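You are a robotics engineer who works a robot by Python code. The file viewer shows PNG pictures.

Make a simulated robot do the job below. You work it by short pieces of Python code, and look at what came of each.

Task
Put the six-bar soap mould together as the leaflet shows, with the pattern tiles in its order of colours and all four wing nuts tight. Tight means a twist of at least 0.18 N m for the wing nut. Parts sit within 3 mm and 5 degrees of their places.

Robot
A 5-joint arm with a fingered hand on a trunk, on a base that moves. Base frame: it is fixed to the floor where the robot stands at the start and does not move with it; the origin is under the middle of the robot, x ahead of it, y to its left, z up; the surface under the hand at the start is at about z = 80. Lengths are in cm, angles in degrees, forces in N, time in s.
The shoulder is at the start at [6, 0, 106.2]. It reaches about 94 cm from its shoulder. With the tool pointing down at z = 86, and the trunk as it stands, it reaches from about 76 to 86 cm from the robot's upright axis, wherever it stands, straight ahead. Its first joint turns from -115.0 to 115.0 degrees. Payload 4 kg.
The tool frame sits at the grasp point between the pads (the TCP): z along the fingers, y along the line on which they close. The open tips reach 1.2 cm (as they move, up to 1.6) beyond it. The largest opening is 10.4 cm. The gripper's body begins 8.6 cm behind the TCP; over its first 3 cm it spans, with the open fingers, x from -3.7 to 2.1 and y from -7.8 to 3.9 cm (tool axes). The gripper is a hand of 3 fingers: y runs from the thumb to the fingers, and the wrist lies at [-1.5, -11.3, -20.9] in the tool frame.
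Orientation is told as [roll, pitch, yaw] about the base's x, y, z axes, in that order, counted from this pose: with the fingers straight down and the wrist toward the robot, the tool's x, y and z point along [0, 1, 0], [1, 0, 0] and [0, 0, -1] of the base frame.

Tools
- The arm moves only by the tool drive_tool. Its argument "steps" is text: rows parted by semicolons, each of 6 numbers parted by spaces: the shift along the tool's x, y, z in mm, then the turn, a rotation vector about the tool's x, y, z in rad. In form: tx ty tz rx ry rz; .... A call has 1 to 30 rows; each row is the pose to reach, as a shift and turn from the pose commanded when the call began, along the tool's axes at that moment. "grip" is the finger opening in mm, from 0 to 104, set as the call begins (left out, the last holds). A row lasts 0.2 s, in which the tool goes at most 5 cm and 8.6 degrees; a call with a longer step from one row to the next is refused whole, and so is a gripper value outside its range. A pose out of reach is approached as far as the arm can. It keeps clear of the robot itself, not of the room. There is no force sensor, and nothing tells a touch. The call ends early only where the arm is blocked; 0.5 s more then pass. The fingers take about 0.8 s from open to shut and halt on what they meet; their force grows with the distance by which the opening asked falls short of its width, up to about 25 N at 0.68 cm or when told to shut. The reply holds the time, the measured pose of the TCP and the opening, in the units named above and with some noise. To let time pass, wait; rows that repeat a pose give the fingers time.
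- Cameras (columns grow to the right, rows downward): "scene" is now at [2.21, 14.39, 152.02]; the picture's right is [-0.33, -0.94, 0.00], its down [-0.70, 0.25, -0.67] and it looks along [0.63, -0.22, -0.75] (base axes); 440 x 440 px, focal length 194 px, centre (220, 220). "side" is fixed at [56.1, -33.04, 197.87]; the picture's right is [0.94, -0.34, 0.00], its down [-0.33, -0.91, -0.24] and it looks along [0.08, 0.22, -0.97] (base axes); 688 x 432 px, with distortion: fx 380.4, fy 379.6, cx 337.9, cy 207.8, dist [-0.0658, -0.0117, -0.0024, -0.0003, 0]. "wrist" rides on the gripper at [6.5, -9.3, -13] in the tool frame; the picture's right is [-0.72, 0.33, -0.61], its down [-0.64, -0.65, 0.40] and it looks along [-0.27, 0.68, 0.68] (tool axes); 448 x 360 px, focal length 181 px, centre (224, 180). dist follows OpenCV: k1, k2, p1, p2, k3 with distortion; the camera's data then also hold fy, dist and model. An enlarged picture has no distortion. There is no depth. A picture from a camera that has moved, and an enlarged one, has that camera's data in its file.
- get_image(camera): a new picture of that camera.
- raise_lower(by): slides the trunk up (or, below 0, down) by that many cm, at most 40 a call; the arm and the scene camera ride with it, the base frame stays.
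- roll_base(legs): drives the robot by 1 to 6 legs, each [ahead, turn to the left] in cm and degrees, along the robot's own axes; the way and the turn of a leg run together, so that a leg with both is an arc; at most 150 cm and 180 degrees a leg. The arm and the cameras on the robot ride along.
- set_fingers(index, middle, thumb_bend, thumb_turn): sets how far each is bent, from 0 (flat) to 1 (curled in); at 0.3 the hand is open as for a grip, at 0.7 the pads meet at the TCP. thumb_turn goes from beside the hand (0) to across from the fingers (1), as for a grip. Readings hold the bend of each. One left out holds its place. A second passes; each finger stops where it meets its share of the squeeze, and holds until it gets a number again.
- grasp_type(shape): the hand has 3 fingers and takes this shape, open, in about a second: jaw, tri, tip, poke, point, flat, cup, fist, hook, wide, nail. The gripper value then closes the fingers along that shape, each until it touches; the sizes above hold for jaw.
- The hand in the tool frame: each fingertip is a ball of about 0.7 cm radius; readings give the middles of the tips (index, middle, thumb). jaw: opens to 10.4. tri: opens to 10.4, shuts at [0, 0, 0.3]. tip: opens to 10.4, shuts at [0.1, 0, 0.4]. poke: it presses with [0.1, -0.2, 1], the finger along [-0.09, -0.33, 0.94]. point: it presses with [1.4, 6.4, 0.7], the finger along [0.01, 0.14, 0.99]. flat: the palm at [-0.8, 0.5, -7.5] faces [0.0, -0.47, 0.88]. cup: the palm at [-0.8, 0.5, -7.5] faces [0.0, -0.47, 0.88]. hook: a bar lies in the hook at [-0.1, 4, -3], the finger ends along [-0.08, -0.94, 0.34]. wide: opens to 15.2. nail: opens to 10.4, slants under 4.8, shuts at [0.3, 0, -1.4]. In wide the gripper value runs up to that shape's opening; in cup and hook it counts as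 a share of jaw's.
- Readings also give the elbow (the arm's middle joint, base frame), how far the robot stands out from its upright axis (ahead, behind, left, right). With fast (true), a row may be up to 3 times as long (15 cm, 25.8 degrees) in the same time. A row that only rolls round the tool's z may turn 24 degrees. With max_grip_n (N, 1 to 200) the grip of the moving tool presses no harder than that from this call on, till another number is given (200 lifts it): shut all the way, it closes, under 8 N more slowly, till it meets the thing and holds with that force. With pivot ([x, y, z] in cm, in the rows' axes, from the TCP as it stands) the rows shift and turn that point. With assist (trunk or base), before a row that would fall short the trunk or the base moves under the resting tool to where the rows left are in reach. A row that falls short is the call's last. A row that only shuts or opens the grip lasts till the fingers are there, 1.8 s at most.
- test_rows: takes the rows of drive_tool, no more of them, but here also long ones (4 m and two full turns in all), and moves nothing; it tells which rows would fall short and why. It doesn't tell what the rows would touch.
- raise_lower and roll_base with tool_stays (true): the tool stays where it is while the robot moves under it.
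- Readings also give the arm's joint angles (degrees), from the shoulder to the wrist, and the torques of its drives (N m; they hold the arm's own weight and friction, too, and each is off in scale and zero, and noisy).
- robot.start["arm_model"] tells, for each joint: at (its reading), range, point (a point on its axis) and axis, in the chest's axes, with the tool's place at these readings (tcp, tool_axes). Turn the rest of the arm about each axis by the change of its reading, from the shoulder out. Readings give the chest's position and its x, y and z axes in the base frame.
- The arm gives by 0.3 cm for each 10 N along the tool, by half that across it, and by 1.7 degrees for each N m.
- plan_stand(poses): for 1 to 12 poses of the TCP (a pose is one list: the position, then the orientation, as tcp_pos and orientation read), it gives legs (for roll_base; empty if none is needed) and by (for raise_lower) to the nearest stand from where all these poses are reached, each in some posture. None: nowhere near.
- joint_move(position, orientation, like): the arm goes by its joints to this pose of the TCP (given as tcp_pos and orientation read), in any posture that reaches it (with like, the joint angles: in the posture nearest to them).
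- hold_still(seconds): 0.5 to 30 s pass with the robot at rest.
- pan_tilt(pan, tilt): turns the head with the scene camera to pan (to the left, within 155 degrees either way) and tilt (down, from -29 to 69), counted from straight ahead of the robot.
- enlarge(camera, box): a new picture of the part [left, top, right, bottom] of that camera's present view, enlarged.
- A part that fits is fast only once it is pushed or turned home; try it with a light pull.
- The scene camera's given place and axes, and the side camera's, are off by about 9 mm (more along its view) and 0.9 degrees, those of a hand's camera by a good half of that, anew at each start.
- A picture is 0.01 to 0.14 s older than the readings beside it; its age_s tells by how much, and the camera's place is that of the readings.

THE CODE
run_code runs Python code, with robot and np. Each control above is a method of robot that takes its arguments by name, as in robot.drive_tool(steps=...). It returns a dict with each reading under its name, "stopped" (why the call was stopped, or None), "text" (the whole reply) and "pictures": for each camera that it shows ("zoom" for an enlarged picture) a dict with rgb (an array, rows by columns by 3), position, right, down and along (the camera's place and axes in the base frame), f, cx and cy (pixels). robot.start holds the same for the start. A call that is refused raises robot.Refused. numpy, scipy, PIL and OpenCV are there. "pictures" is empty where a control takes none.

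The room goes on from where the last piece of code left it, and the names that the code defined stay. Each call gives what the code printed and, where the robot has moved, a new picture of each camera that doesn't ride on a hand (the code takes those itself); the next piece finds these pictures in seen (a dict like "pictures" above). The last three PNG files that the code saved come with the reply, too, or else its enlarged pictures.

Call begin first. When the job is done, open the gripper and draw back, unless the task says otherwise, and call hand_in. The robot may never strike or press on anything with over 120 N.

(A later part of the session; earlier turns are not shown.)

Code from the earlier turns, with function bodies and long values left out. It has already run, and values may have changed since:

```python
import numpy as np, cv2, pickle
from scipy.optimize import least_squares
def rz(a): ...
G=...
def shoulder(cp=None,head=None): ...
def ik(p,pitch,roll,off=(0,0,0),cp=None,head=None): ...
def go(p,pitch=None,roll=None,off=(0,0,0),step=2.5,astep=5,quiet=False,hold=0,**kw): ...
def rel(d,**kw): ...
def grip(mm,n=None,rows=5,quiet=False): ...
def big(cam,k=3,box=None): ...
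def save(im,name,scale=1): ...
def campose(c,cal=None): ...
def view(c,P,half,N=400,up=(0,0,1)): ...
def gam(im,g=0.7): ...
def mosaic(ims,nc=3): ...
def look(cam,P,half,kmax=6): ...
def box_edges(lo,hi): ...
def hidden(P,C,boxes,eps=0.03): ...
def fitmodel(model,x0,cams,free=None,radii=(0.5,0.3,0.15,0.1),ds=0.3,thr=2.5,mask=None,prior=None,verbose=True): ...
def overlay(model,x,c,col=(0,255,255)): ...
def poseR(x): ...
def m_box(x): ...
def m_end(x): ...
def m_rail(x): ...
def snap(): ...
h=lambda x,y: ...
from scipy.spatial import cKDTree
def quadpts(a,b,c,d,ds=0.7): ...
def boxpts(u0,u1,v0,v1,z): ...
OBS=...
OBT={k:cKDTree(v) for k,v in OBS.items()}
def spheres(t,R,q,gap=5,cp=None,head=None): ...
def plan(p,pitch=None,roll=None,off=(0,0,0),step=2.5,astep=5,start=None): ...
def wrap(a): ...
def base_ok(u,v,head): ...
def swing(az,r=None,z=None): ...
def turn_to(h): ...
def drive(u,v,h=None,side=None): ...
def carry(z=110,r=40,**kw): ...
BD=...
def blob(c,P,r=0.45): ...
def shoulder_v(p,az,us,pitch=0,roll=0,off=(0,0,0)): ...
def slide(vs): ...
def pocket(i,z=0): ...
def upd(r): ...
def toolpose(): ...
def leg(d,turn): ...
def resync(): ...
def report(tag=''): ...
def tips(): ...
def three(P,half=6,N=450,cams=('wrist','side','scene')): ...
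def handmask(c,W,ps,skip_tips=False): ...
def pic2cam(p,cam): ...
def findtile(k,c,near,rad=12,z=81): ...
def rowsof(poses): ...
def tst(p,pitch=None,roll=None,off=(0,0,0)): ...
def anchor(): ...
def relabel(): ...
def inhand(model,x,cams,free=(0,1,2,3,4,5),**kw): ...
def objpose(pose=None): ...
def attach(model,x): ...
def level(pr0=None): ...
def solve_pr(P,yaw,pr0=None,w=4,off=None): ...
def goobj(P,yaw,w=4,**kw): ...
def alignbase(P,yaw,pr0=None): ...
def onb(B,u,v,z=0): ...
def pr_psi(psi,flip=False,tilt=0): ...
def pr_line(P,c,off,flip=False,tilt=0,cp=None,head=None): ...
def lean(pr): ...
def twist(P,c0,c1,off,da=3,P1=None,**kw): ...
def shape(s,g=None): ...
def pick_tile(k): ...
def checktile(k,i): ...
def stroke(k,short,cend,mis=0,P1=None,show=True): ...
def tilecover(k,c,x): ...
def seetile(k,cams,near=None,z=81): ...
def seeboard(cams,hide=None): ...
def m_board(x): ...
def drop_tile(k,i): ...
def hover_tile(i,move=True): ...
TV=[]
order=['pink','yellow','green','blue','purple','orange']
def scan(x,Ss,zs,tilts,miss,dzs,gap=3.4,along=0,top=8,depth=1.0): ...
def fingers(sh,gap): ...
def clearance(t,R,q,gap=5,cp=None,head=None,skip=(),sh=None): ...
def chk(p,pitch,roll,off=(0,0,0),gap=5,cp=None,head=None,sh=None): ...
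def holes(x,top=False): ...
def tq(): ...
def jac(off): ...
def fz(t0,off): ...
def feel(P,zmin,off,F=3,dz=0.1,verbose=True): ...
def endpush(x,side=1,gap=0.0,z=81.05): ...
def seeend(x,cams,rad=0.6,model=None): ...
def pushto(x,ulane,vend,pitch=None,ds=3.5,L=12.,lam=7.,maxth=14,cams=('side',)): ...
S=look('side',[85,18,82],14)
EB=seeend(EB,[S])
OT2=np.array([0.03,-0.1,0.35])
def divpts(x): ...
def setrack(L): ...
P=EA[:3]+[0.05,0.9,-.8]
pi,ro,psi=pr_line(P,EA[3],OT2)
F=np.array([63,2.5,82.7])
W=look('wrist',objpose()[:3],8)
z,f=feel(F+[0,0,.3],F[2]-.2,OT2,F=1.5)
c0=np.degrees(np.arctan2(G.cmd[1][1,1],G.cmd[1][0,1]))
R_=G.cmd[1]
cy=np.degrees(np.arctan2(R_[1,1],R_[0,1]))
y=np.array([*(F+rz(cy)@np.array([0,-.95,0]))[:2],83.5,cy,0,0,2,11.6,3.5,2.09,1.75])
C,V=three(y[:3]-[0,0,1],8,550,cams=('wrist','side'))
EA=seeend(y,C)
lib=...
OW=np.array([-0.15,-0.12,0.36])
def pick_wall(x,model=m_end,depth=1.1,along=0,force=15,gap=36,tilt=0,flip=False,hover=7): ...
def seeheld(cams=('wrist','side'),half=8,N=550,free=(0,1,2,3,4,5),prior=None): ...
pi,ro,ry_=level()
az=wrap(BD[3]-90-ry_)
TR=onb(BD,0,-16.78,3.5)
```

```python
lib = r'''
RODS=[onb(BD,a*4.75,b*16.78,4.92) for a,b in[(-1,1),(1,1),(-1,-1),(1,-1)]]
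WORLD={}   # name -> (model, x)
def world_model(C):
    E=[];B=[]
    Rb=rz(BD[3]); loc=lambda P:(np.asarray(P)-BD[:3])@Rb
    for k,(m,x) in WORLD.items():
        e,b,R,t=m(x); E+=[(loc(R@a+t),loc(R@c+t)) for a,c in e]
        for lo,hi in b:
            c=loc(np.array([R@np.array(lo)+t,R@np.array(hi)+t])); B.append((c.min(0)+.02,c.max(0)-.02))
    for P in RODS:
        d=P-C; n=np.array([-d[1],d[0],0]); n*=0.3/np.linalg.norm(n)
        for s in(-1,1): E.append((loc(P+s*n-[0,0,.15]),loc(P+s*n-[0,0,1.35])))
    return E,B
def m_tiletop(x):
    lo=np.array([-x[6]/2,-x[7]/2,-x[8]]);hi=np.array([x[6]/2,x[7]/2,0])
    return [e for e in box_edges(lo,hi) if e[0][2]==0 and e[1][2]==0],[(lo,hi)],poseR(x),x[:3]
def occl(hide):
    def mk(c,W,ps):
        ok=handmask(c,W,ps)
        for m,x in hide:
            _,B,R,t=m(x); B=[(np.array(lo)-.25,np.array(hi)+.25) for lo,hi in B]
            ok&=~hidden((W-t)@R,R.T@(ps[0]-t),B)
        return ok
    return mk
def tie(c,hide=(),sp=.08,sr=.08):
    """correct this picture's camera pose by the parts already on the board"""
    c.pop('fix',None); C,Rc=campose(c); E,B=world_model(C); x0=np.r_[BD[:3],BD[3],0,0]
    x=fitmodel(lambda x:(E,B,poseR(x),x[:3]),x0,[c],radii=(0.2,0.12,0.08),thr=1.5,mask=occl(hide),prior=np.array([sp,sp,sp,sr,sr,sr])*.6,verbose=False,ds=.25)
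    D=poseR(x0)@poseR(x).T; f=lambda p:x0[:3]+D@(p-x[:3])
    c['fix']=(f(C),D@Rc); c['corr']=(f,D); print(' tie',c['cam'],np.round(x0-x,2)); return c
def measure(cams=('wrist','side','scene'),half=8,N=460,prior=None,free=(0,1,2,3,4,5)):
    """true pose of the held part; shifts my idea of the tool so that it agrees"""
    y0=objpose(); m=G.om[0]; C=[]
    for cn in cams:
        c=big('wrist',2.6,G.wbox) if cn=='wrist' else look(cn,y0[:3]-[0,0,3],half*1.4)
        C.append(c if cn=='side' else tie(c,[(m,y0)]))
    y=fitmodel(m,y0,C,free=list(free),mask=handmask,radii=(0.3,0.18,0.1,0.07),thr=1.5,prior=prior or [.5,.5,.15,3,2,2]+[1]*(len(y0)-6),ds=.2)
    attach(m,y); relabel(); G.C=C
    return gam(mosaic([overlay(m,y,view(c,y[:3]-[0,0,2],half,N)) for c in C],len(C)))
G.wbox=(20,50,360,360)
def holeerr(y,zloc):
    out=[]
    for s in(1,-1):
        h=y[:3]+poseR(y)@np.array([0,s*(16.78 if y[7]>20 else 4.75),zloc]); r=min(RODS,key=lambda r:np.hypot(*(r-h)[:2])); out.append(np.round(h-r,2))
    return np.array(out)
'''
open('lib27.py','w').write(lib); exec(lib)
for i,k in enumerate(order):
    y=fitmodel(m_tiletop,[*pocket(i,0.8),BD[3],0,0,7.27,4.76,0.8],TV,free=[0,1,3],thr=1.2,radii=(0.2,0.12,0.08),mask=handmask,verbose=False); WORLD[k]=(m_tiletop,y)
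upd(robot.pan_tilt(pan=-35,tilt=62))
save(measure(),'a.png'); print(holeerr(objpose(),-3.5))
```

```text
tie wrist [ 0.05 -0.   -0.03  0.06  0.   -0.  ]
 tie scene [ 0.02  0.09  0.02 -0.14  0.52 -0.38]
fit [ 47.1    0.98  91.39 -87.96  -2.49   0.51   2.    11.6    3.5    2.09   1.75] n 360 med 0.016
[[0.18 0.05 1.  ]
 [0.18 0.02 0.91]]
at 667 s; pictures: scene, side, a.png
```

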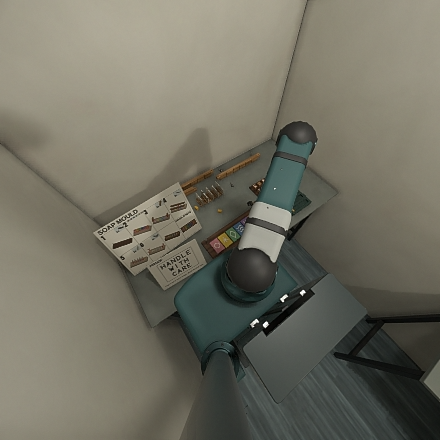

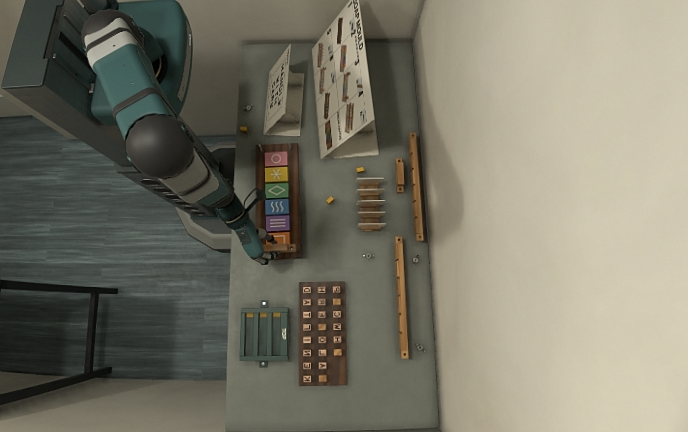

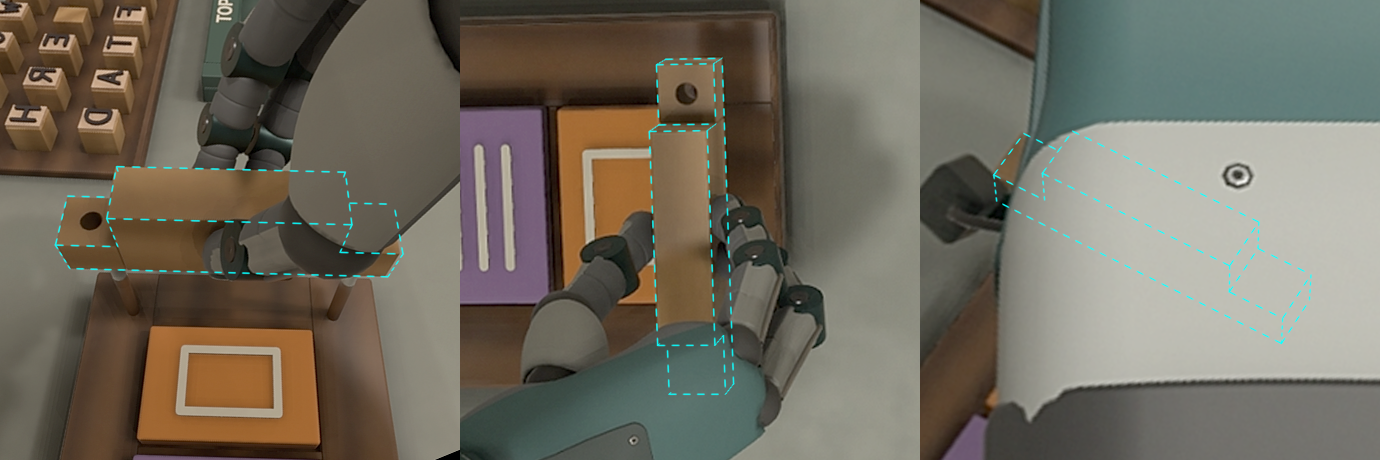

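```python
goobj(TR+[0,0,5.25],BD[3]-90,step=.4)
save(measure(('wrist','side')),'a.png'); print(holeerr(objpose(),-3.5))
```

```text
pitch,roll -7.8 36.5 orientation error [-0.44  0.72 -0.05]
go tcp [46.86  0.66 90.1 ] q [ 57.9  67.2 122.6 -54.6  36.5] az -58.3 gap 1.42 err [0.08 0.   0.07] rot [0.  0.  0.1] tq [  0.2 -15.1  -0.8  -0.8  -0.1]
 tie wrist [ 0.01 -0.02 -0.07  0.01  0.   -0.01]
fit [ 47.     0.78  90.81 -88.19  -0.18  -0.96   2.    11.6    3.5    2.09   1.75] n 313 med 0.014
[[-0.02 -0.03  0.29]
 [-0.02 -0.02  0.45]]
at 668 s; pictures: scene, side, a.png
```

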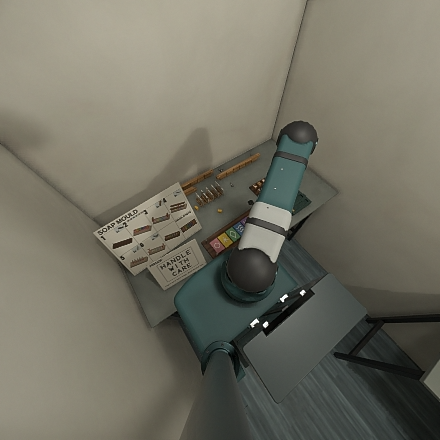

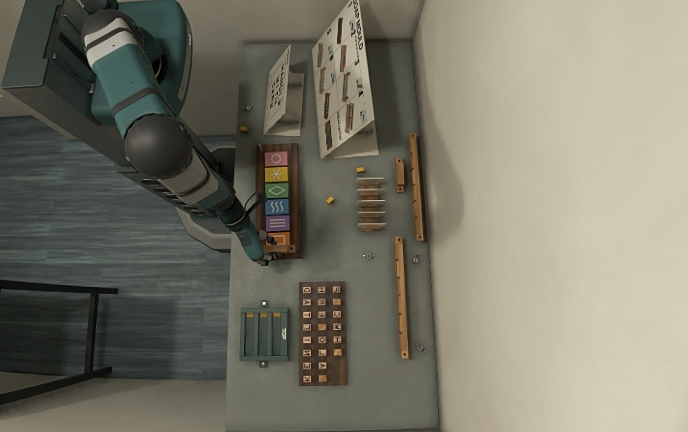

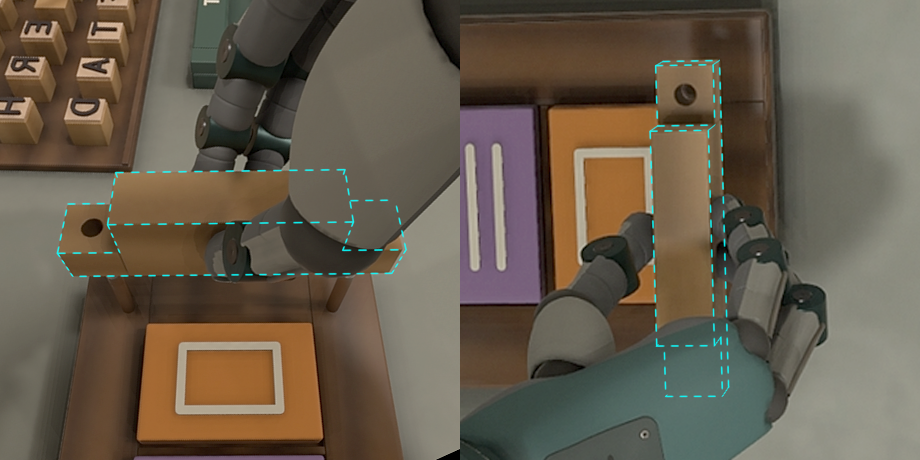

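```python
lib = r'''
def lower(zs,F=4,t0=None):
    """straight down, the part's top to each height in zs; stops at F newtons"""
    off=G.obj[0]; P=G.cmd[0]+G.cmd[1]@off; out=[]; hist=[tq()] if t0 is None else [t0]
    for z in zs:
        go([P[0],P[1],z],off=off,quiet=True,step=.3); f=fz(np.median(hist[-4:],0),off); out.append('%.2f:%.1f/%.2f'%(z,f,objpose()[2]-z))
        if f>F: print(' '.join(out),'STOP'); return False
        if f<1: hist.append(tq())
    print(' '.join(out)); return True
'''
open('lib28.py','w').write(lib); exec(lib)
ok=lower(np.arange(90.65,89.6,-0.15))
save(measure(('wrist','side')),'a.png'); print(holeerr(objpose(),-3.5))
```

```text
90.65:0.1/-0.01 90.50:1.2/-0.03 90.35:1.7/-0.02 90.20:3.3/0.08 90.05:2.0/0.02 89.90:2.9/0.19 89.75:4.3/0.15 STOP
 tie wrist [ 0.01 -0.05  0.01  0.03  0.   -0.01]
fit [ 46.68   0.79  90.06 -89.66  -0.28   5.18   2.    11.6    3.5    2.09   1.75] n 324 med 0.014
[[ 0.02 -0.14  0.06]
 [ 0.05  0.11 -0.79]]
at 672 s; pictures: scene, side, a.png
```

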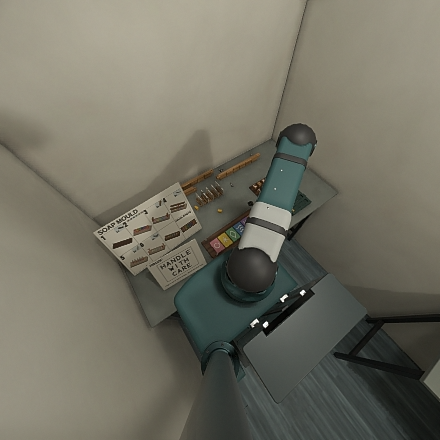

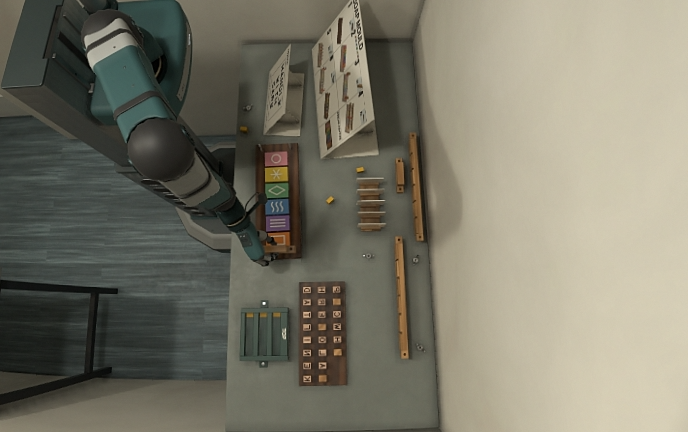

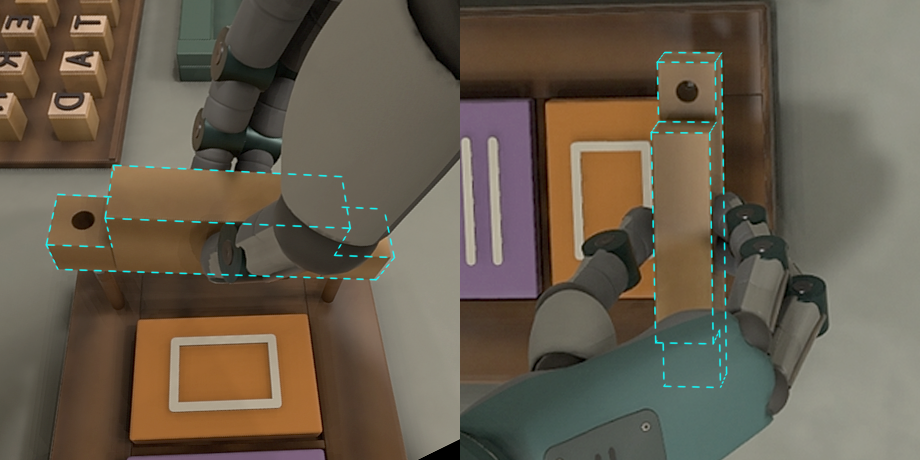

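```python
y=objpose(); print(level())
rel([0,0,0.35],step=.15)
save(measure(('wrist','side')),'a.png'); print(holeerr(objpose(),-3.5), level())
```

```text
(np.float64(-4.965490240807356), np.float64(30.083189680749026), np.float64(-26.604488102488546))
go tcp [46.85  0.74 89.25] q [ 57.9  68.7 121.5 -54.9  36.4] az -58.3 gap 1.41 err [ 0.07  0.05 -0.29] rot [0.1 0.1 0.2] tq [  0.2 -14.8  -0.8  -0.8  -0. ]
 tie wrist [ 0.06 -0.08 -0.06 -0.    0.   -0.  ]
fit [ 46.87   0.81  89.97 -88.72  -0.64   2.21   2.    11.6    3.5    2.09   1.75] n 315 med 0.012
[[ 0.04 -0.06 -0.28]
 [ 0.05  0.04 -0.65]] (np.float64(-6.0493387720290785), np.float64(34.091670938231296), np.float64(-28.77483794517091))
at 672 s; pictures: scene, side, a.png
```

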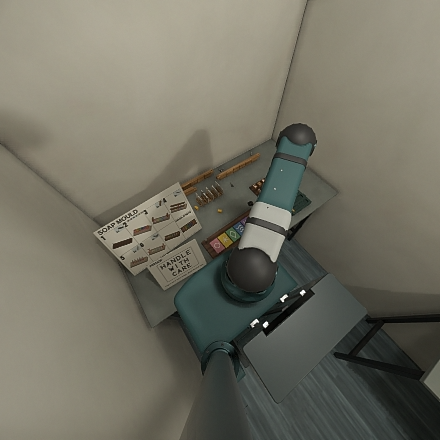

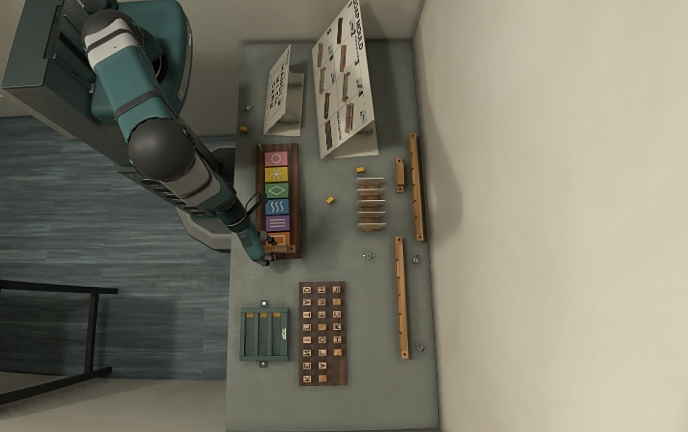

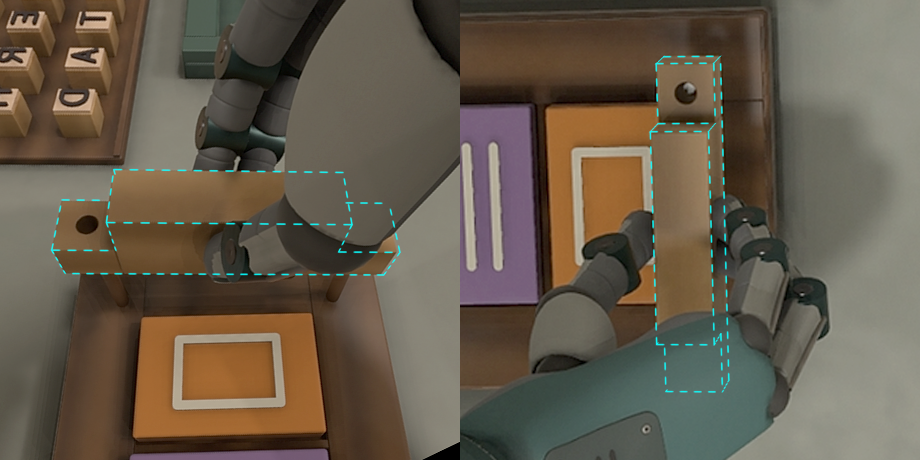

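```python
y=objpose(); goobj([TR[0],TR[1],y[2]-.1],BD[3]-90,w=2,step=.1,astep=1)
ok=lower(np.arange(y[2]-.4,87.5,-0.3),F=4)
save(measure(('wrist','side')),'a.png'); print(holeerr(objpose(),-3.5))
```

```text
pitch,roll -6.0 35.5 orientation error [ 0.51 -0.81  0.21]
go tcp [46.93  0.66 89.27] q [ 57.8  67.7 121.1 -51.8  35.2] az -58.2 gap 1.41 err [ 0.01 -0.07  0.12] rot [-0.1  0.2  0.1] tq [  0.1 -14.4  -1.5  -0.9  -0. ]
89.57:-0.2/0.09 89.27:-0.2/0.13 88.97:-0.2/0.13 88.67:-0.7/0.04 88.37:-0.3/0.06 88.07:-0.6/0.08 87.77:-0.1/0.08
 tie wrist [-0.   -0.03 -0.03 -0.   -0.    0.01]
fit [ 46.9    0.72  87.89 -88.16   1.11   0.39   2.    11.6    3.5    2.09   1.75] n 321 med 0.015
[[-0.04 -0.01 -2.52]
 [-0.04 -0.   -2.58]]
at 678 s; pictures: scene, side, a.png
```

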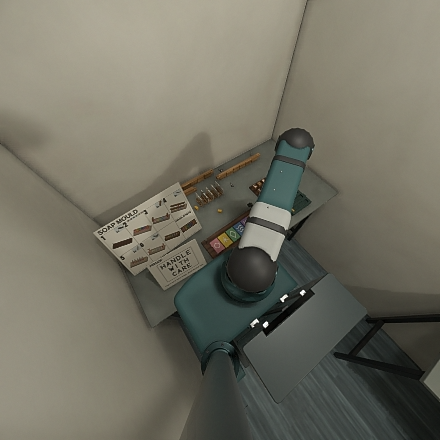

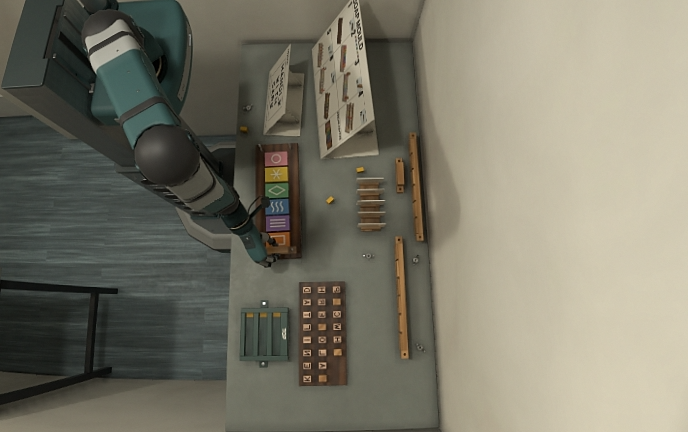

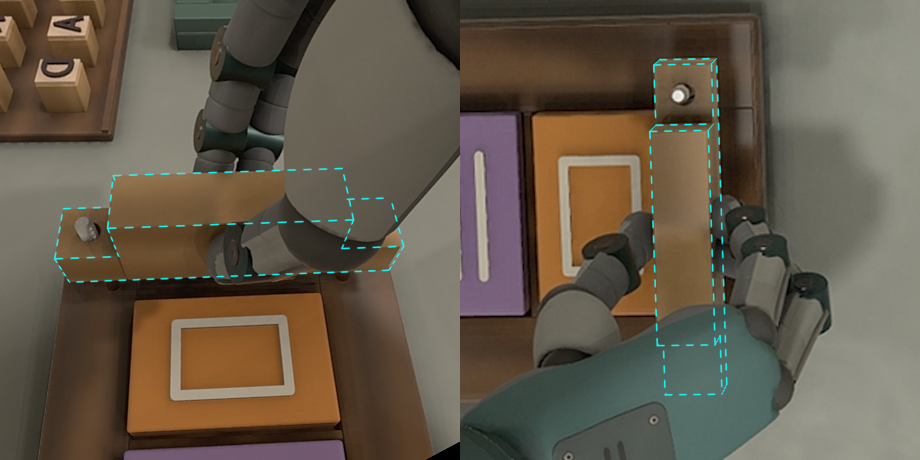

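```python
ok=lower(list(np.arange(87.6,85.9,-0.3))+list(np.arange(85.85,85.25,-0.1)),F=3.5)
print(objpose()[:6])
grip(34); rel([0,0,7],step=1.5)
y0=np.array([*TR,BD[3]-90,0,0,2,11.6,3.5,2.09,1.75])
go([55,-10,98]); 
C=[tie(big('wrist',2.6,(0,100,300,360)),[(m_end,y0)]),look('side',TR,9)]
y=fitmodel(m_end,y0,C,free=[0,1,2,3,4,5],mask=handmask,radii=(.25,.15,.08),thr=1.5); print(y[:6]-y0[:6])
save(gam(mosaic([overlay(m_end,y,view(c,TR-[0,0,2],9,550)) for c in C],2)),'a.png')
```

```text
87.60:-1.7/-0.09 87.30:0.4/-0.03 87.00:-1.4/-0.02 86.70:-0.9/-0.06 86.40:-0.8/-0.05 86.10:0.1/0.01 85.85:1.8/-0.02 85.75:0.6/0.00 85.65:1.7/-0.02 85.55:2.6/0.03 85.45:4.4/0.08 STOP
[ 46.93   0.72  85.53 -88.16   1.11   0.4 ]
grip 3.5 [0.58, 0.57, 0.56, 1.0] [[0.72, 2.37, 0.37], [-0.97, 2.43, 0.33], [0.02, -2.47, 0.27]]
go tcp [46.98  0.67 91.65] q [ 57.8  63.5 124.  -50.6  35.2] az -58.2 gap 3.5 err [ 0.1   0.03 -0.04] rot [-0.1  0.1  0.2] tq [ -0.2 -13.8  -1.7  -0.7  -0. ]
go tcp [55.1  -9.86 97.92] q [ 56.5  57.1 105.8 -25.7  35.5] az -56.9 gap 3.5 err [ 0.1   0.14 -0.08] rot [0.2 0.1 0.1] tq [  0.3 -16.2  -5.1  -0.8  -0. ]
 tie wrist [0. 0. 0. 0. 0. 0.]
fit [ 46.59   1.19  82.05 -88.06  -0.78   1.88   2.    11.6    3.5    2.09   1.75] n 107 med 0.009
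[-0.37  0.41 -3.47  0.05 -0.78  1.88]
at 689 s; pictures: scene, side, a.png
```

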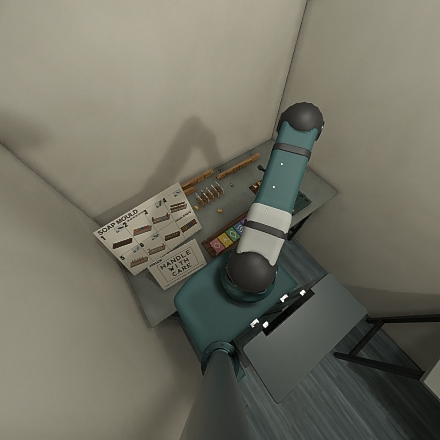

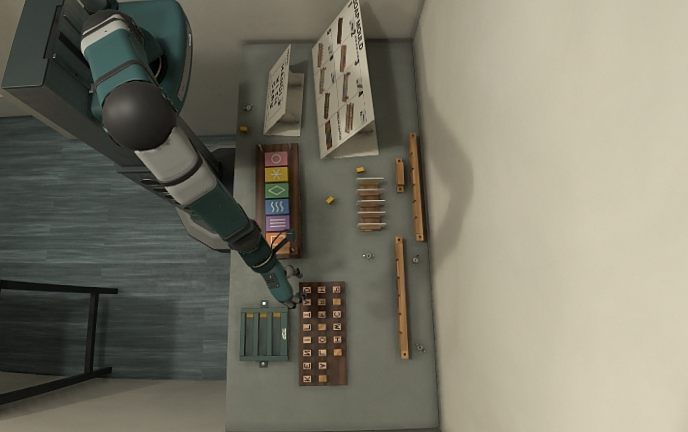

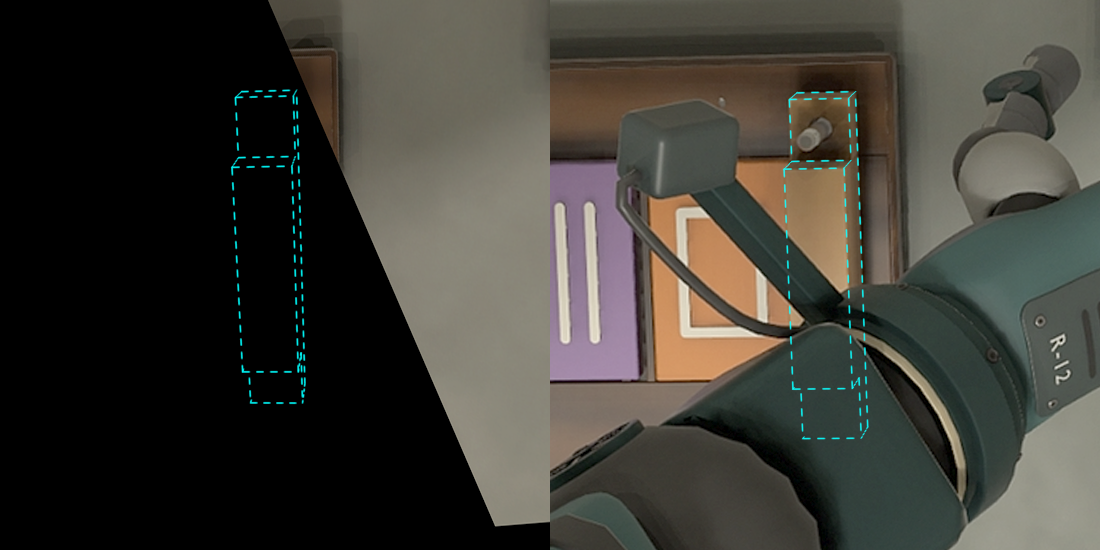

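```python
WORLD['endR']=(m_end,y0.copy())
go([58,8,106],0,0)
drive(14,-8.5,0); drive(16,-8.5,0); anchor()
upd(robot.pan_tilt(pan=5,tilt=60))
go([56,-10,96],0,0)
C=[tie(big('wrist',2.6,(0,100,300,360)),[(m_end,y0)]),look('side',TR,9)]
y=fitmodel(m_end,y0,C,free=[0,1,2,3,4,5],mask=handmask,radii=(.25,.15,.08),thr=1.5); print(y[:6]-y0[:6])
save(gam(mosaic([overlay(m_end,y,view(c,TR-[0,0,2],9,550)) for c in C],2)),'a.png')
S=look('side',[85,25,82],10); EB=seeend(EB,[S])
P=EB[:3]+[0,0,-.8]; pi,ro,psi=pr_line(P,EB[3],OT2); print(psi)
for dz in (0,3,8): chk(P+[0,0,dz],pi,ro,OT2,3.4,sh='tip')
```

```text
go tcp [ 58.01   7.93 105.96] q [ 39.6  35.3 127.4 -20.1  -0.3] az -40.0 gap 3.5 err [ 0.01 -0.07 -0.04] rot [-0.4 -0.2  0.1] tq [ -0.1 -12.6  -5.   -0.7   0. ]
Traceback (most recent call last):
  File "code75", line 3, in <module>
    drive(14,-8.5,0); drive(16,-8.5,0); anchor()
    ~~~~~^^^^^^^^^^^
AssertionError: {'leaflet': np.float64(1.888990550635051), 'proof': np.float64(16.937131503245617), 'type': np.float64(50.56815669718611), 'frame': np.float64(57.81229928357955), 'rack': np.float64(23.703669524048212), 'back': np.float64(20.115079429598442), 'left': np.float64(29.092144019973375), 'right': np.float64(82.01570976039895), 'table': np.float64(32.0)}
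at 692 s; pictures: scene, side
```

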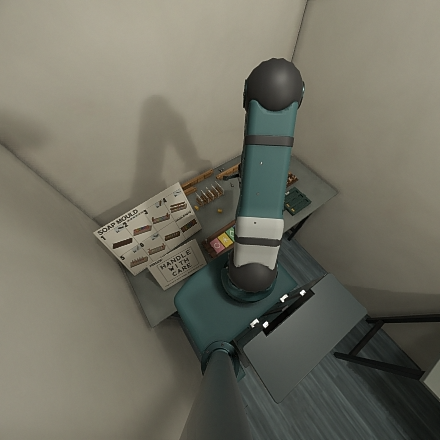

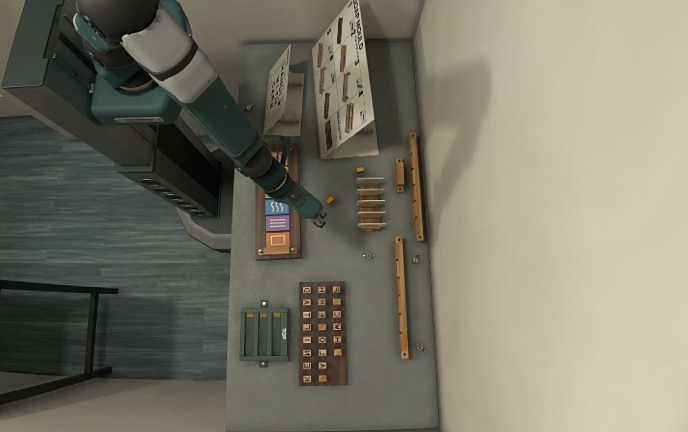

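```python
go([55,12,113],10,0)
drive(14,-8.5,0); drive(16,-8.5,0); anchor()
upd(robot.pan_tilt(pan=5,tilt=60))
go([60,-10,96],0,0)
C=[tie(big('wrist',2.6,(0,100,300,360)),[(m_end,y0)]),look('side',TR,9)]
y=fitmodel(m_end,y0,C,free=[0,1,2,3,4,5],mask=handmask,radii=(.25,.15,.08),thr=1.5,prior=[.5,.5,.5,3,3,3]+[1]*5); print(y[:6]-y0[:6])
save(gam(mosaic([overlay(m_end,y,view(c,TR-[0,0,2],9,550)) for c in C],2)),'a.png')
S=look('side',[85,25,82],10); EB=seeend(EB,[S])
P=EB[:3]+[0,0,-.8]; pi,ro,psi=pr_line(P,EB[3],OT2); print(psi)
for dz in (0,3,8): chk(P+[0,0,dz],pi,ro,OT2,3.4,sh='tip')
```

```text
go tcp [ 54.91  11.95 112.86] q [ 38.1  20.2 130.6   2.2  -0.4] az -38.5 gap 3.53 err [-0.09 -0.05 -0.14] rot [-0.2  0.1  0.2] tq [ -0.1 -10.2  -6.8  -0.4   0. ]
base [ 13.84  -7.7  134.02] head 0.3 shoulder [ 19.84  -7.67 134.02]
base [ 16.23  -8.26 134.01] head -0.1 shoulder [ 22.23  -8.26 134.01]
go tcp [60.13 -9.85 95.97] q [  4.4  51.2 138.6 -47.    0.2] az -4.5 gap 3.53 err [ 0.13  0.15 -0.03] rot [ 0.1 -0.2  0.3] tq [  0.3 -12.5  -0.5  -0.6  -0. ]
 tie wrist [0. 0. 0. 0. 0. 0.]
fit [ 47.04   0.65  85.95 -87.21   0.31   0.57   2.    11.6    3.5    2.09   1.75] n 121 med 0.020
[ 0.08 -0.13  0.43  0.9   0.31  0.57]
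fit [85.64 25.05 83.5  -1.    0.    0.    2.   11.6   3.5   2.09  1.75] n 177 med 0.012
-25.998355782315713
q [-25.1  92.9  51.5  -6.4  33.3] ok az 25.0 {'leaflet': 4.8, 'rack': 1.8, 'back': 3.5}
q [-25.1  87.3  57.9  -7.2  33.3] ok az 25.0 {'leaflet': 4.1, 'rack': 2.7, 'back': 3.5}
q [-25.1  78.9  66.1  -7.1  33.3] ok az 25.0 {'leaflet': 3.6, 'rack': 5.5, 'back': 3.5}
at 730 s; pictures: scene, side, a.png
```

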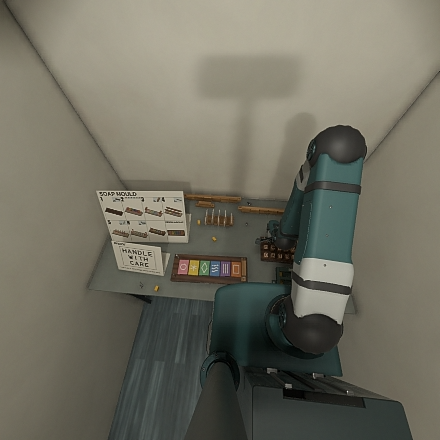

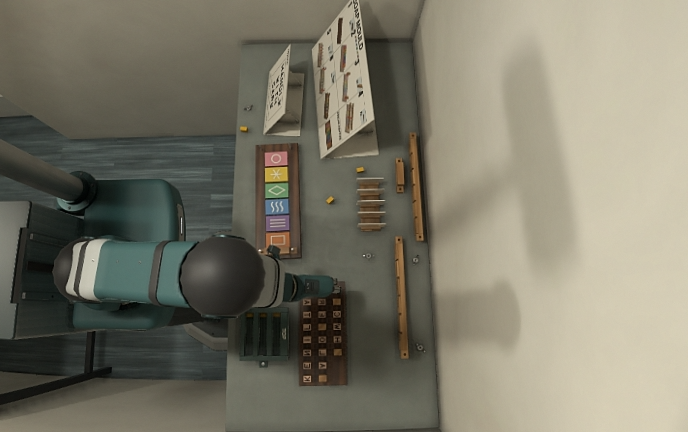

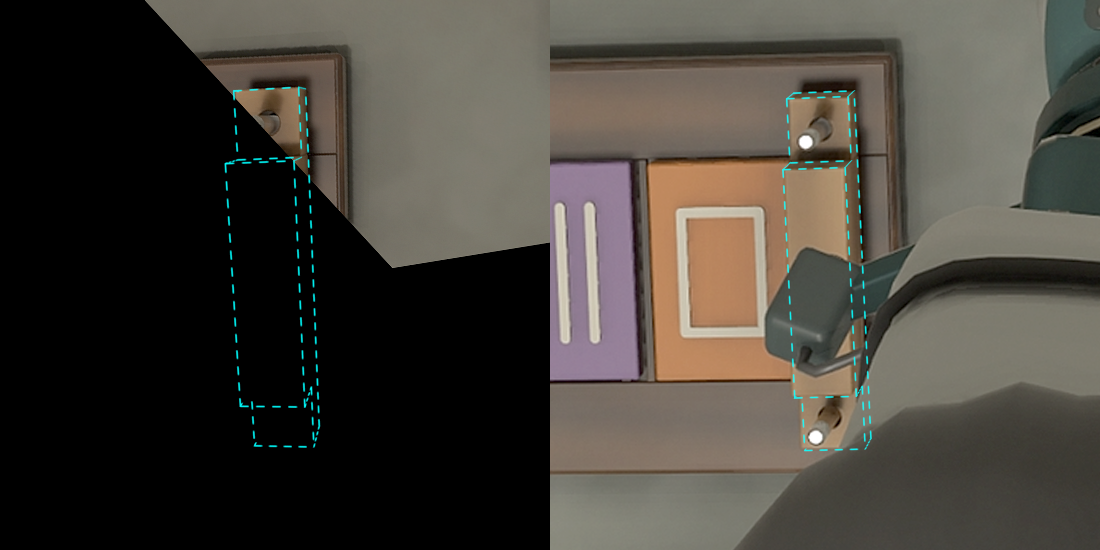

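```python
shape('tip',34)
go([74,-12,98],0,0)
C=[tie(look('scene',TR+[0,4,-2],12),[(m_end,y0)],sp=.3,sr=.3),look('side',TR,9)]
y=fitmodel(m_end,y0,C,free=[0,1,2,3,4,5],mask=handmask,radii=(.25,.15,.08),thr=1.5,prior=[.5,.5,.5,3,3,3]+[1]*5); print('right end wall',y[:6]-y0[:6])
a=gam(overlay(m_end,y,view(C[0],TR-[0,0,2],9,500))['rgb'])
go([82,12,94],pi,ro,OT2)
go(P+[0,0,6],pi,ro,OT2); relabel(); go(P+[0,0,2.4],pi,ro,OT2)
W=look('wrist',EB[:3],9); y=seeend(EB,[W]); assert np.hypot(*(y-EB)[:2])<.4
relabel(); P=y[:3]+[0,0,-.8]; go(P,pi,ro,OT2,step=.6)
grip(0,10); attach(m_end,y)
rel([0,0,2],step=.5); rel([0,-3,5.5],step=1.2)
W=look('wrist',objpose()[:3],8); y=inhand(m_end,objpose(),[W],free=[0,1,3,5],radii=(0.35,0.2,0.1),thr=1.5)
save(np.hstack([a,gam(overlay(m_end,y,view(W,y[:3]-[0,0,1],8,500))['rgb'])]),'a.png')
```

```text
go tcp [ 74.11 -11.93  98.  ] q [  5.5  50.9 115.4 -22.9   0.2] az -5.6 gap 3.42 err [ 0.11  0.07 -0.  ] rot [0.1 0.4 0. ] tq [ -0.1 -15.   -4.1  -0.7  -0. ]
 tie scene [-0.04 -0.01  0.12 -0.06 -0.27 -0.01]
fit [ 47.04   0.73  85.57 -88.03   2.18  -0.32   2.    11.6    3.5    2.09   1.75] n 189 med 0.018
right end wall [ 0.08 -0.06  0.05  0.08  2.18 -0.32]
go tcp [82.13 11.89 94.29] q [-15.9  65.4  93.1 -20.6  33.5] az 15.8 gap 3.42 err [ 0.06  0.06 -0.03] rot [ 0.1 -0.  -0. ] tq [ -0.3 -17.3  -5.7  -0.8   0. ]
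go tcp [85.79 25.02 89.05] q [-25.3  82.3  62.7  -6.9  33.4] az 25.2 gap 3.42 err [0.05 0.13 0.03] rot [-0.   0.2  0.1] tq [  0.  -19.6  -7.7  -0.8   0. ]
go tcp [85.62 24.81 85.34] q [-25.2  88.3  57.   -7.2  33.4] az 25.1 gap 3.42 err [-0.12 -0.08 -0.08] rot [ 0.   0.1 -0. ] tq [  0.3 -20.   -7.3  -0.8  -0. ]
fit [85.73 24.98 83.5  -0.64  0.    0.    2.   11.6   3.5   2.09  1.75] n 87 med 0.007
go tcp [85.84 24.89 83.13] q [-25.2  92.9  51.2  -6.1  33.4] az 25.1 gap 3.41 err [0.   0.07 0.11] rot [0.1 0.1 0.1] tq [  0.7 -18.4  -7.   -0.6  -0.1]
grip 1.34 [0.64, 0.99, 0.64, 1.0] [[-0.02, 1.41, 0.4], [-0.9, -0.3, -5.62], [-0.03, -1.59, 0.3]]
go tcp [85.9  24.8  84.98] q [-25.1  89.4  55.2  -6.6  33.4] az 25.0 gap 1.34 err [ 0.07 -0.02 -0.04] rot [ 0.1  0.1 -0. ] tq [  0.  -20.3  -8.2  -0.7  -0. ]
go tcp [85.8  21.8  90.51] q [-22.9  78.1  69.5  -9.6  33.5] az 22.8 gap 1.34 err [-0.03 -0.03 -0.  ] rot [ 0.1  0.1 -0.1] tq [ -0.  -19.5  -8.   -0.8  -0. ]
fit [85.79 21.99 90.96 -1.8  -0.01  0.33  2.   11.6   3.5   2.09  1.75] n 94 med 0.023
in hand [ 0.35 -0.02 -0.34]
at 746 s; pictures: scene, side, a.png
```

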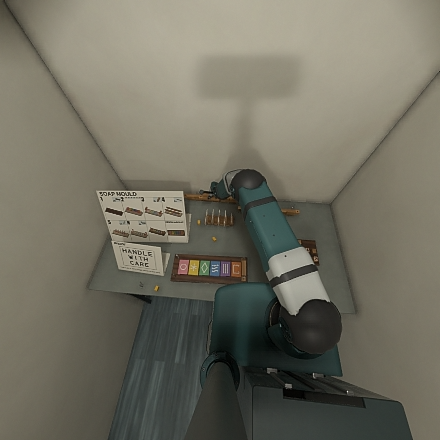

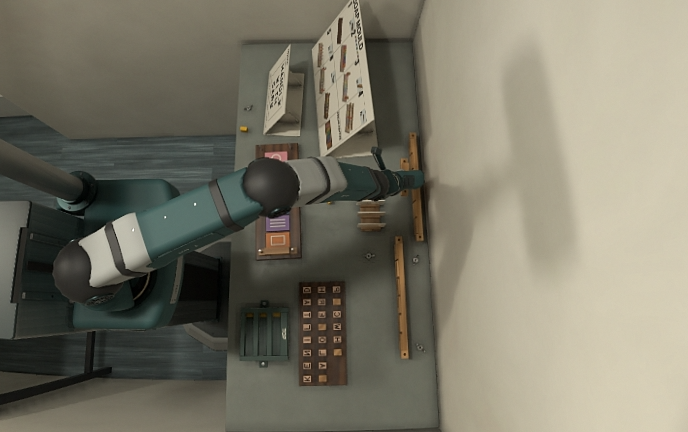

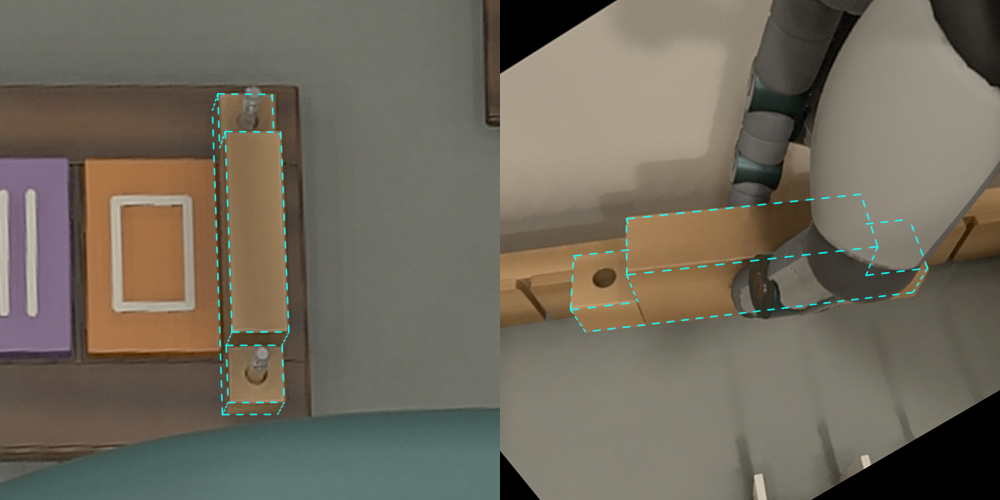

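```python
go([82,10,92],off=OT2,step=2)
F=np.array([63,2.5,82.7]); go(F+[0,0,8],off=OT2,step=2)
TL=onb(BD,0,16.78,3.5)
for tl in (0,-5,-8):
  for al in (0,1,-1):
    P=TL+rz(BD[3]+90)@np.array([0,al,-1.1]); pi,ro,psi=pr_line(P,BD[3]+90,OW,False,tl)
    print(tl,al,'psi %.1f'%psi,end=' ')
    oo=[clearance(*ik(P+[0,0,dz],pi,ro,OW)[:3],3.0,sh='jaw') for dz in(0,2,4,6,8)]
    print([round(float(o['proof']),1) for o in oo],round(oo[0]['table'],1),np.round(ik(P,pi,ro,OW)[2]))
```

```text
go tcp [82.04  9.84 92.31] q [-14.1  67.9  92.6 -22.7  33.5] az 14.0 gap 1.34 err [-0.02  0.01 -0.01] rot [ 0.2 -0.1 -0.1] tq [ -0.1 -17.5  -6.1  -0.7  -0.1]
go tcp [63.07  2.29 91.16] q [-10.4  64.1 128.7 -54.7  33.3] az 10.3 gap 1.35 err [ 0.02 -0.03  0.15] rot [-0.   0.1  0.1] tq [ -0.1 -13.6  -0.7  -0.7  -0. ]
0 0 psi 29.4 [0.7, 1.4, 1.9, 2.4, 3.0] 9.9 [-63.  74. 110. -47. -38.]
0 1 psi 28.5 [1.3, 1.9, 2.4, 3.0, 3.5] 10.0 [-64.  74. 111. -47. -37.]
0 -1 psi 30.3 [0.4, 0.8, 1.6, 1.9, 2.4] 9.9 [-62.  74. 109. -47. -39.]
-5 0 psi 29.4 [1.2, 1.9, 2.1, 2.7, 3.1] 9.4 [-63.  76. 111. -56. -38.]
-5 1 psi 28.5 [1.8, 2.2, 2.6, 3.1, 3.6] 9.5 [-64.  76. 112. -56. -36.]
-5 -1 psi 30.3 [0.8, 1.3, 1.8, 2.1, 2.7] 9.4 [-62.  76. 110. -57. -39.]
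-8 0 psi 29.4 [1.5, 2.0, 2.3, 2.9, 3.2] 9.1 [-63.  78. 111. -62. -38.]
-8 1 psi 28.5 [2.1, 2.3, 2.8, 3.2, 3.7] 9.2 [-64.  78. 112. -62. -36.]
-8 -1 psi 30.3 [1.1, 1.6, 2.0, 2.3, 2.8] 9.0 [-62.  78. 110. -62. -39.]
at 750 s; pictures: scene, side
```

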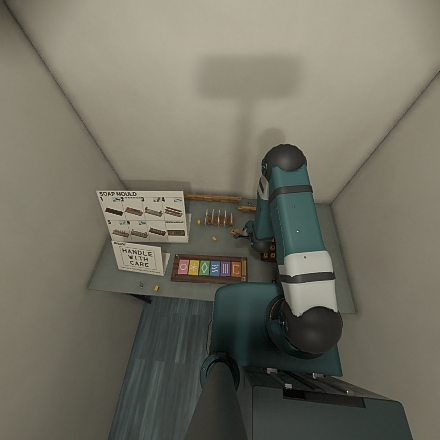

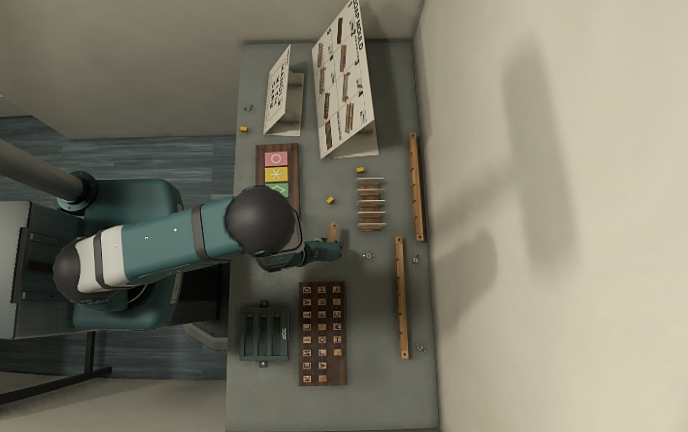

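```python
OBS['mould']=np.vstack([np.array([r-[0,0,d] for r in RODS for d in (0,.5,1,1.5)])]); OBT['mould']=cKDTree(OBS['mould'])
W=look('wrist',objpose()[:3],8); y=inhand(m_end,objpose(),[W],free=[0,1,3,5],radii=(0.5,0.25,0.1),thr=1.5)
relabel(); go(F+[0,0,1],off=OT2,step=1.5)
z,f=feel(F+[0,0,.3],F[2]-.2,OT2,F=1.5)
grip(0,4)
F[2]=z+.03; c0=np.degrees(np.arctan2(G.cmd[1][1,1],G.cmd[1][0,1]))
c1=next(c for c in np.arange(30,60,.25) if pr_line(F,c,OT2)[2]>28.3); print(c0,c1)
twist(F,c0,c1,OT2,da=2)
grip(34); rel([0,0,6])
y=np.array([*F[:2],83.5,c1,0,0,2,11.6,3.5,2.09,1.75])
C,V=three(y[:3]-[0,0,1],8,550,cams=('wrist','side')); EB=seeend(y,C); save(gam(mosaic([overlay(m_end,EB,v) for v in V],2)),'a.png')
```

```text
fit [ 63.04   2.51  91.61 -15.22   0.04   0.02   2.    11.6    3.5    2.09   1.75] n 96 med 0.021
in hand [ 0.35 -0.09 -0.34]
go tcp [63.14  2.38 83.93] q [-10.5  77.  118.5 -57.4  33.4] az 10.4 gap 1.35 err [ 0.08  0.05 -0.09] rot [0.  0.1 0.1] tq [  0.3 -14.8   0.3  -0.8  -0. ]
[(82.9, -0.4, -0.18), (82.8, 1.0, -0.13), (82.7, 2.6, -0.08)]
grip 1.52 [0.64, 0.99, 0.63, 1.0] [[0.08, 1.45, 0.44], [-0.93, -0.29, -5.71], [0.11, -1.69, 0.33]]
-15.81905843368006 44.5
twist tcp [63.03  2.67 82.93] q [-16.4  77.  117.1 -57.1 -36.2] az 16.3 gap 1.41 err [ 0.04  0.02 -0.13] rot [ 0.1  0.2 -0.1] tq [ -0.1 -14.2   0.1  -0.6   0.1]
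grip 3.56 [0.57, 0.93, 0.57, 1.0] [[-0.01, 2.44, 0.38], [-0.88, -0.39, -4.76], [-0.09, -2.67, 0.2]]
go tcp [63.02  2.65 88.78] q [-16.4  66.7 125.4 -55.1 -36.2] az 16.3 gap 3.56 err [ 0.03  0.   -0.28] rot [ 0.1  0.2 -0.1] tq [  0.4 -13.5  -0.8  -0.6  -0. ]
fit [63.01  2.53 83.5  39.94  0.    0.    2.   11.6   3.5   2.09  1.75] n 291 med 0.024
at 766 s; pictures: scene, side, a.png
```

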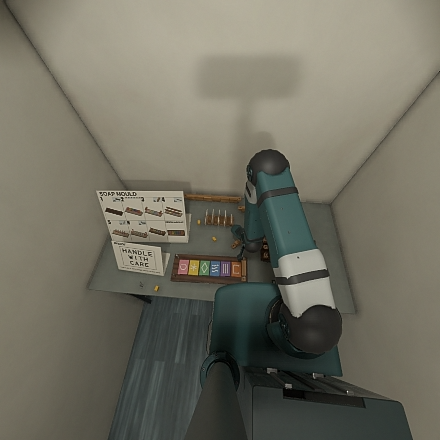

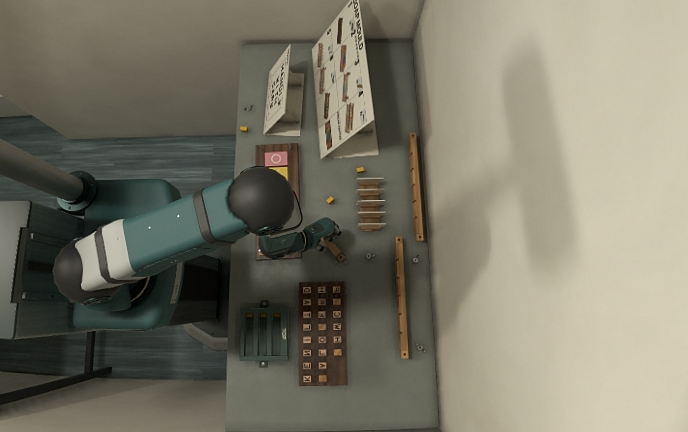

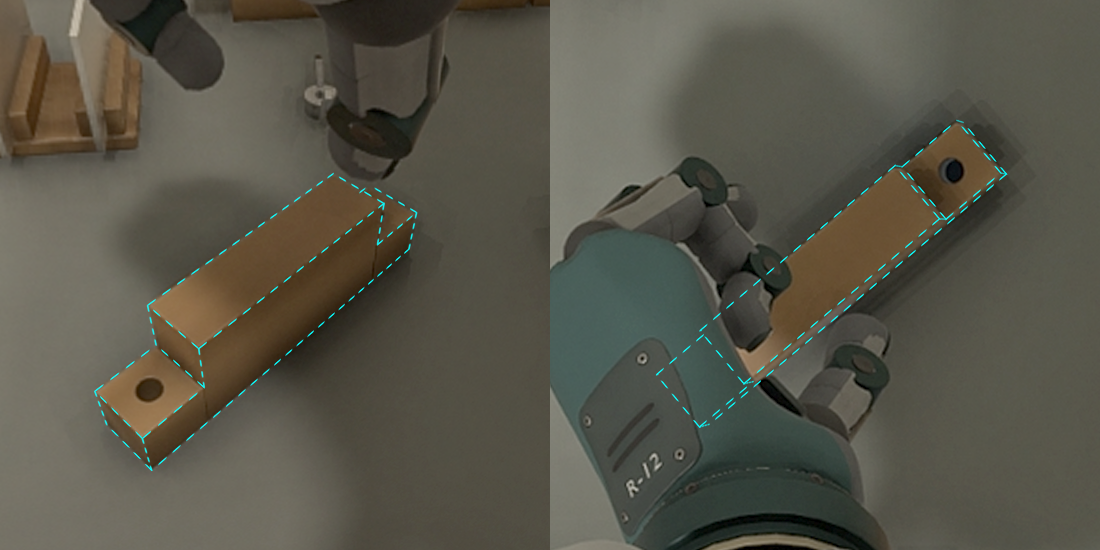

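```python
pick_wall(EB,along=0.8,tilt=-2,hover=6)
save(seeheld(),'a.png')
pi,ro,ry_=level(); az=wrap(BD[3]+90-ry_); print(pi,ro,az)
us=least_squares(lambda u:shoulder_v(TL,az,u[0],pi,ro,G.obj[0])-shoulder()[1],[25]).x[0]; print('shoulder u',us)
rel([0,0,9],step=2); go([60,12,98],step=2)
leg(us-shoulder()[0],0); anchor(); print(G.cp,G.head)
pi,ro,e=solve_pr(TL,BD[3]+90); print(pi,ro,e)
for dz in (0,3,6,9): chk(TL+[0,0,dz],pi,ro,G.obj[0],3.0)
```

```text
psi 23.2 lean -19.6
fit [63.06  2.57 83.5  40.15  0.    0.    2.   11.6   3.5   2.09  1.75] n 130 med 0.014
go tcp [62.47  3.39 82.7 ] q [-17.   77.4 117.1 -57.4 -29.5] az 16.9 gap 3.53 err [ 0.02 -0.07  0.  ] rot [ 0.1  0.2 -0.1] tq [  0.  -14.4  -0.1  -0.8   0. ]
grip 1.34 [0.65, 0.65, 0.64, 1.0] [[0.63, 1.24, 0.5], [-1.04, 1.45, 0.4], [-0.02, -1.67, 0.32]]
fit [62.97  2.59 85.22 40.83  0.2  -0.91  2.   11.6   3.5   2.09  1.75] n 234 med 0.010
in hand [-1.24 -0.17 -0.56]
-5.818444217054819 -28.155033902887325 69.00024463501879
shoulder u 28.087131195259918
go tcp [62.43  3.53 93.3 ] q [-17.2  58.3 131.2 -52.5 -29.4] az 17.1 gap 1.34 err [-0.03  0.07  0.1 ] rot [0.2 0.2 0. ] tq [ -0.2 -13.4  -1.3  -0.7   0. ]
go tcp [59.93 11.91 98.05] q [-29.   49.  134.6 -46.6 -29.8] az 28.9 gap 1.35 err [-0.07 -0.09  0.05] rot [-0.1  0.1  0.2] tq [ -0.2 -13.   -1.9  -0.8   0. ]
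[ 22.    -8.53 134.05] -0.024830737830782823
-5.818441425754652 -28.13609105309668 [0.   0.01 0.  ]
q [-69.   73.5 113.5 -49.7 -28.1] ok az 69.0 {'proof': 0.9, 'mould': 3.2}
q [-69.   68.3 117.5 -48.6 -28.1] ok az 69.0 {'proof': 1.8, 'mould': 3.3}
q [-69.   63.  121.2 -47.1 -28.1] ok az 69.0 {'proof': 2.7, 'mould': 4.4}
q [-69.   57.6 124.6 -45.  -28.1] ok az 69.0 {'proof': 3.5}
at 780 s; pictures: scene, side, a.png
```

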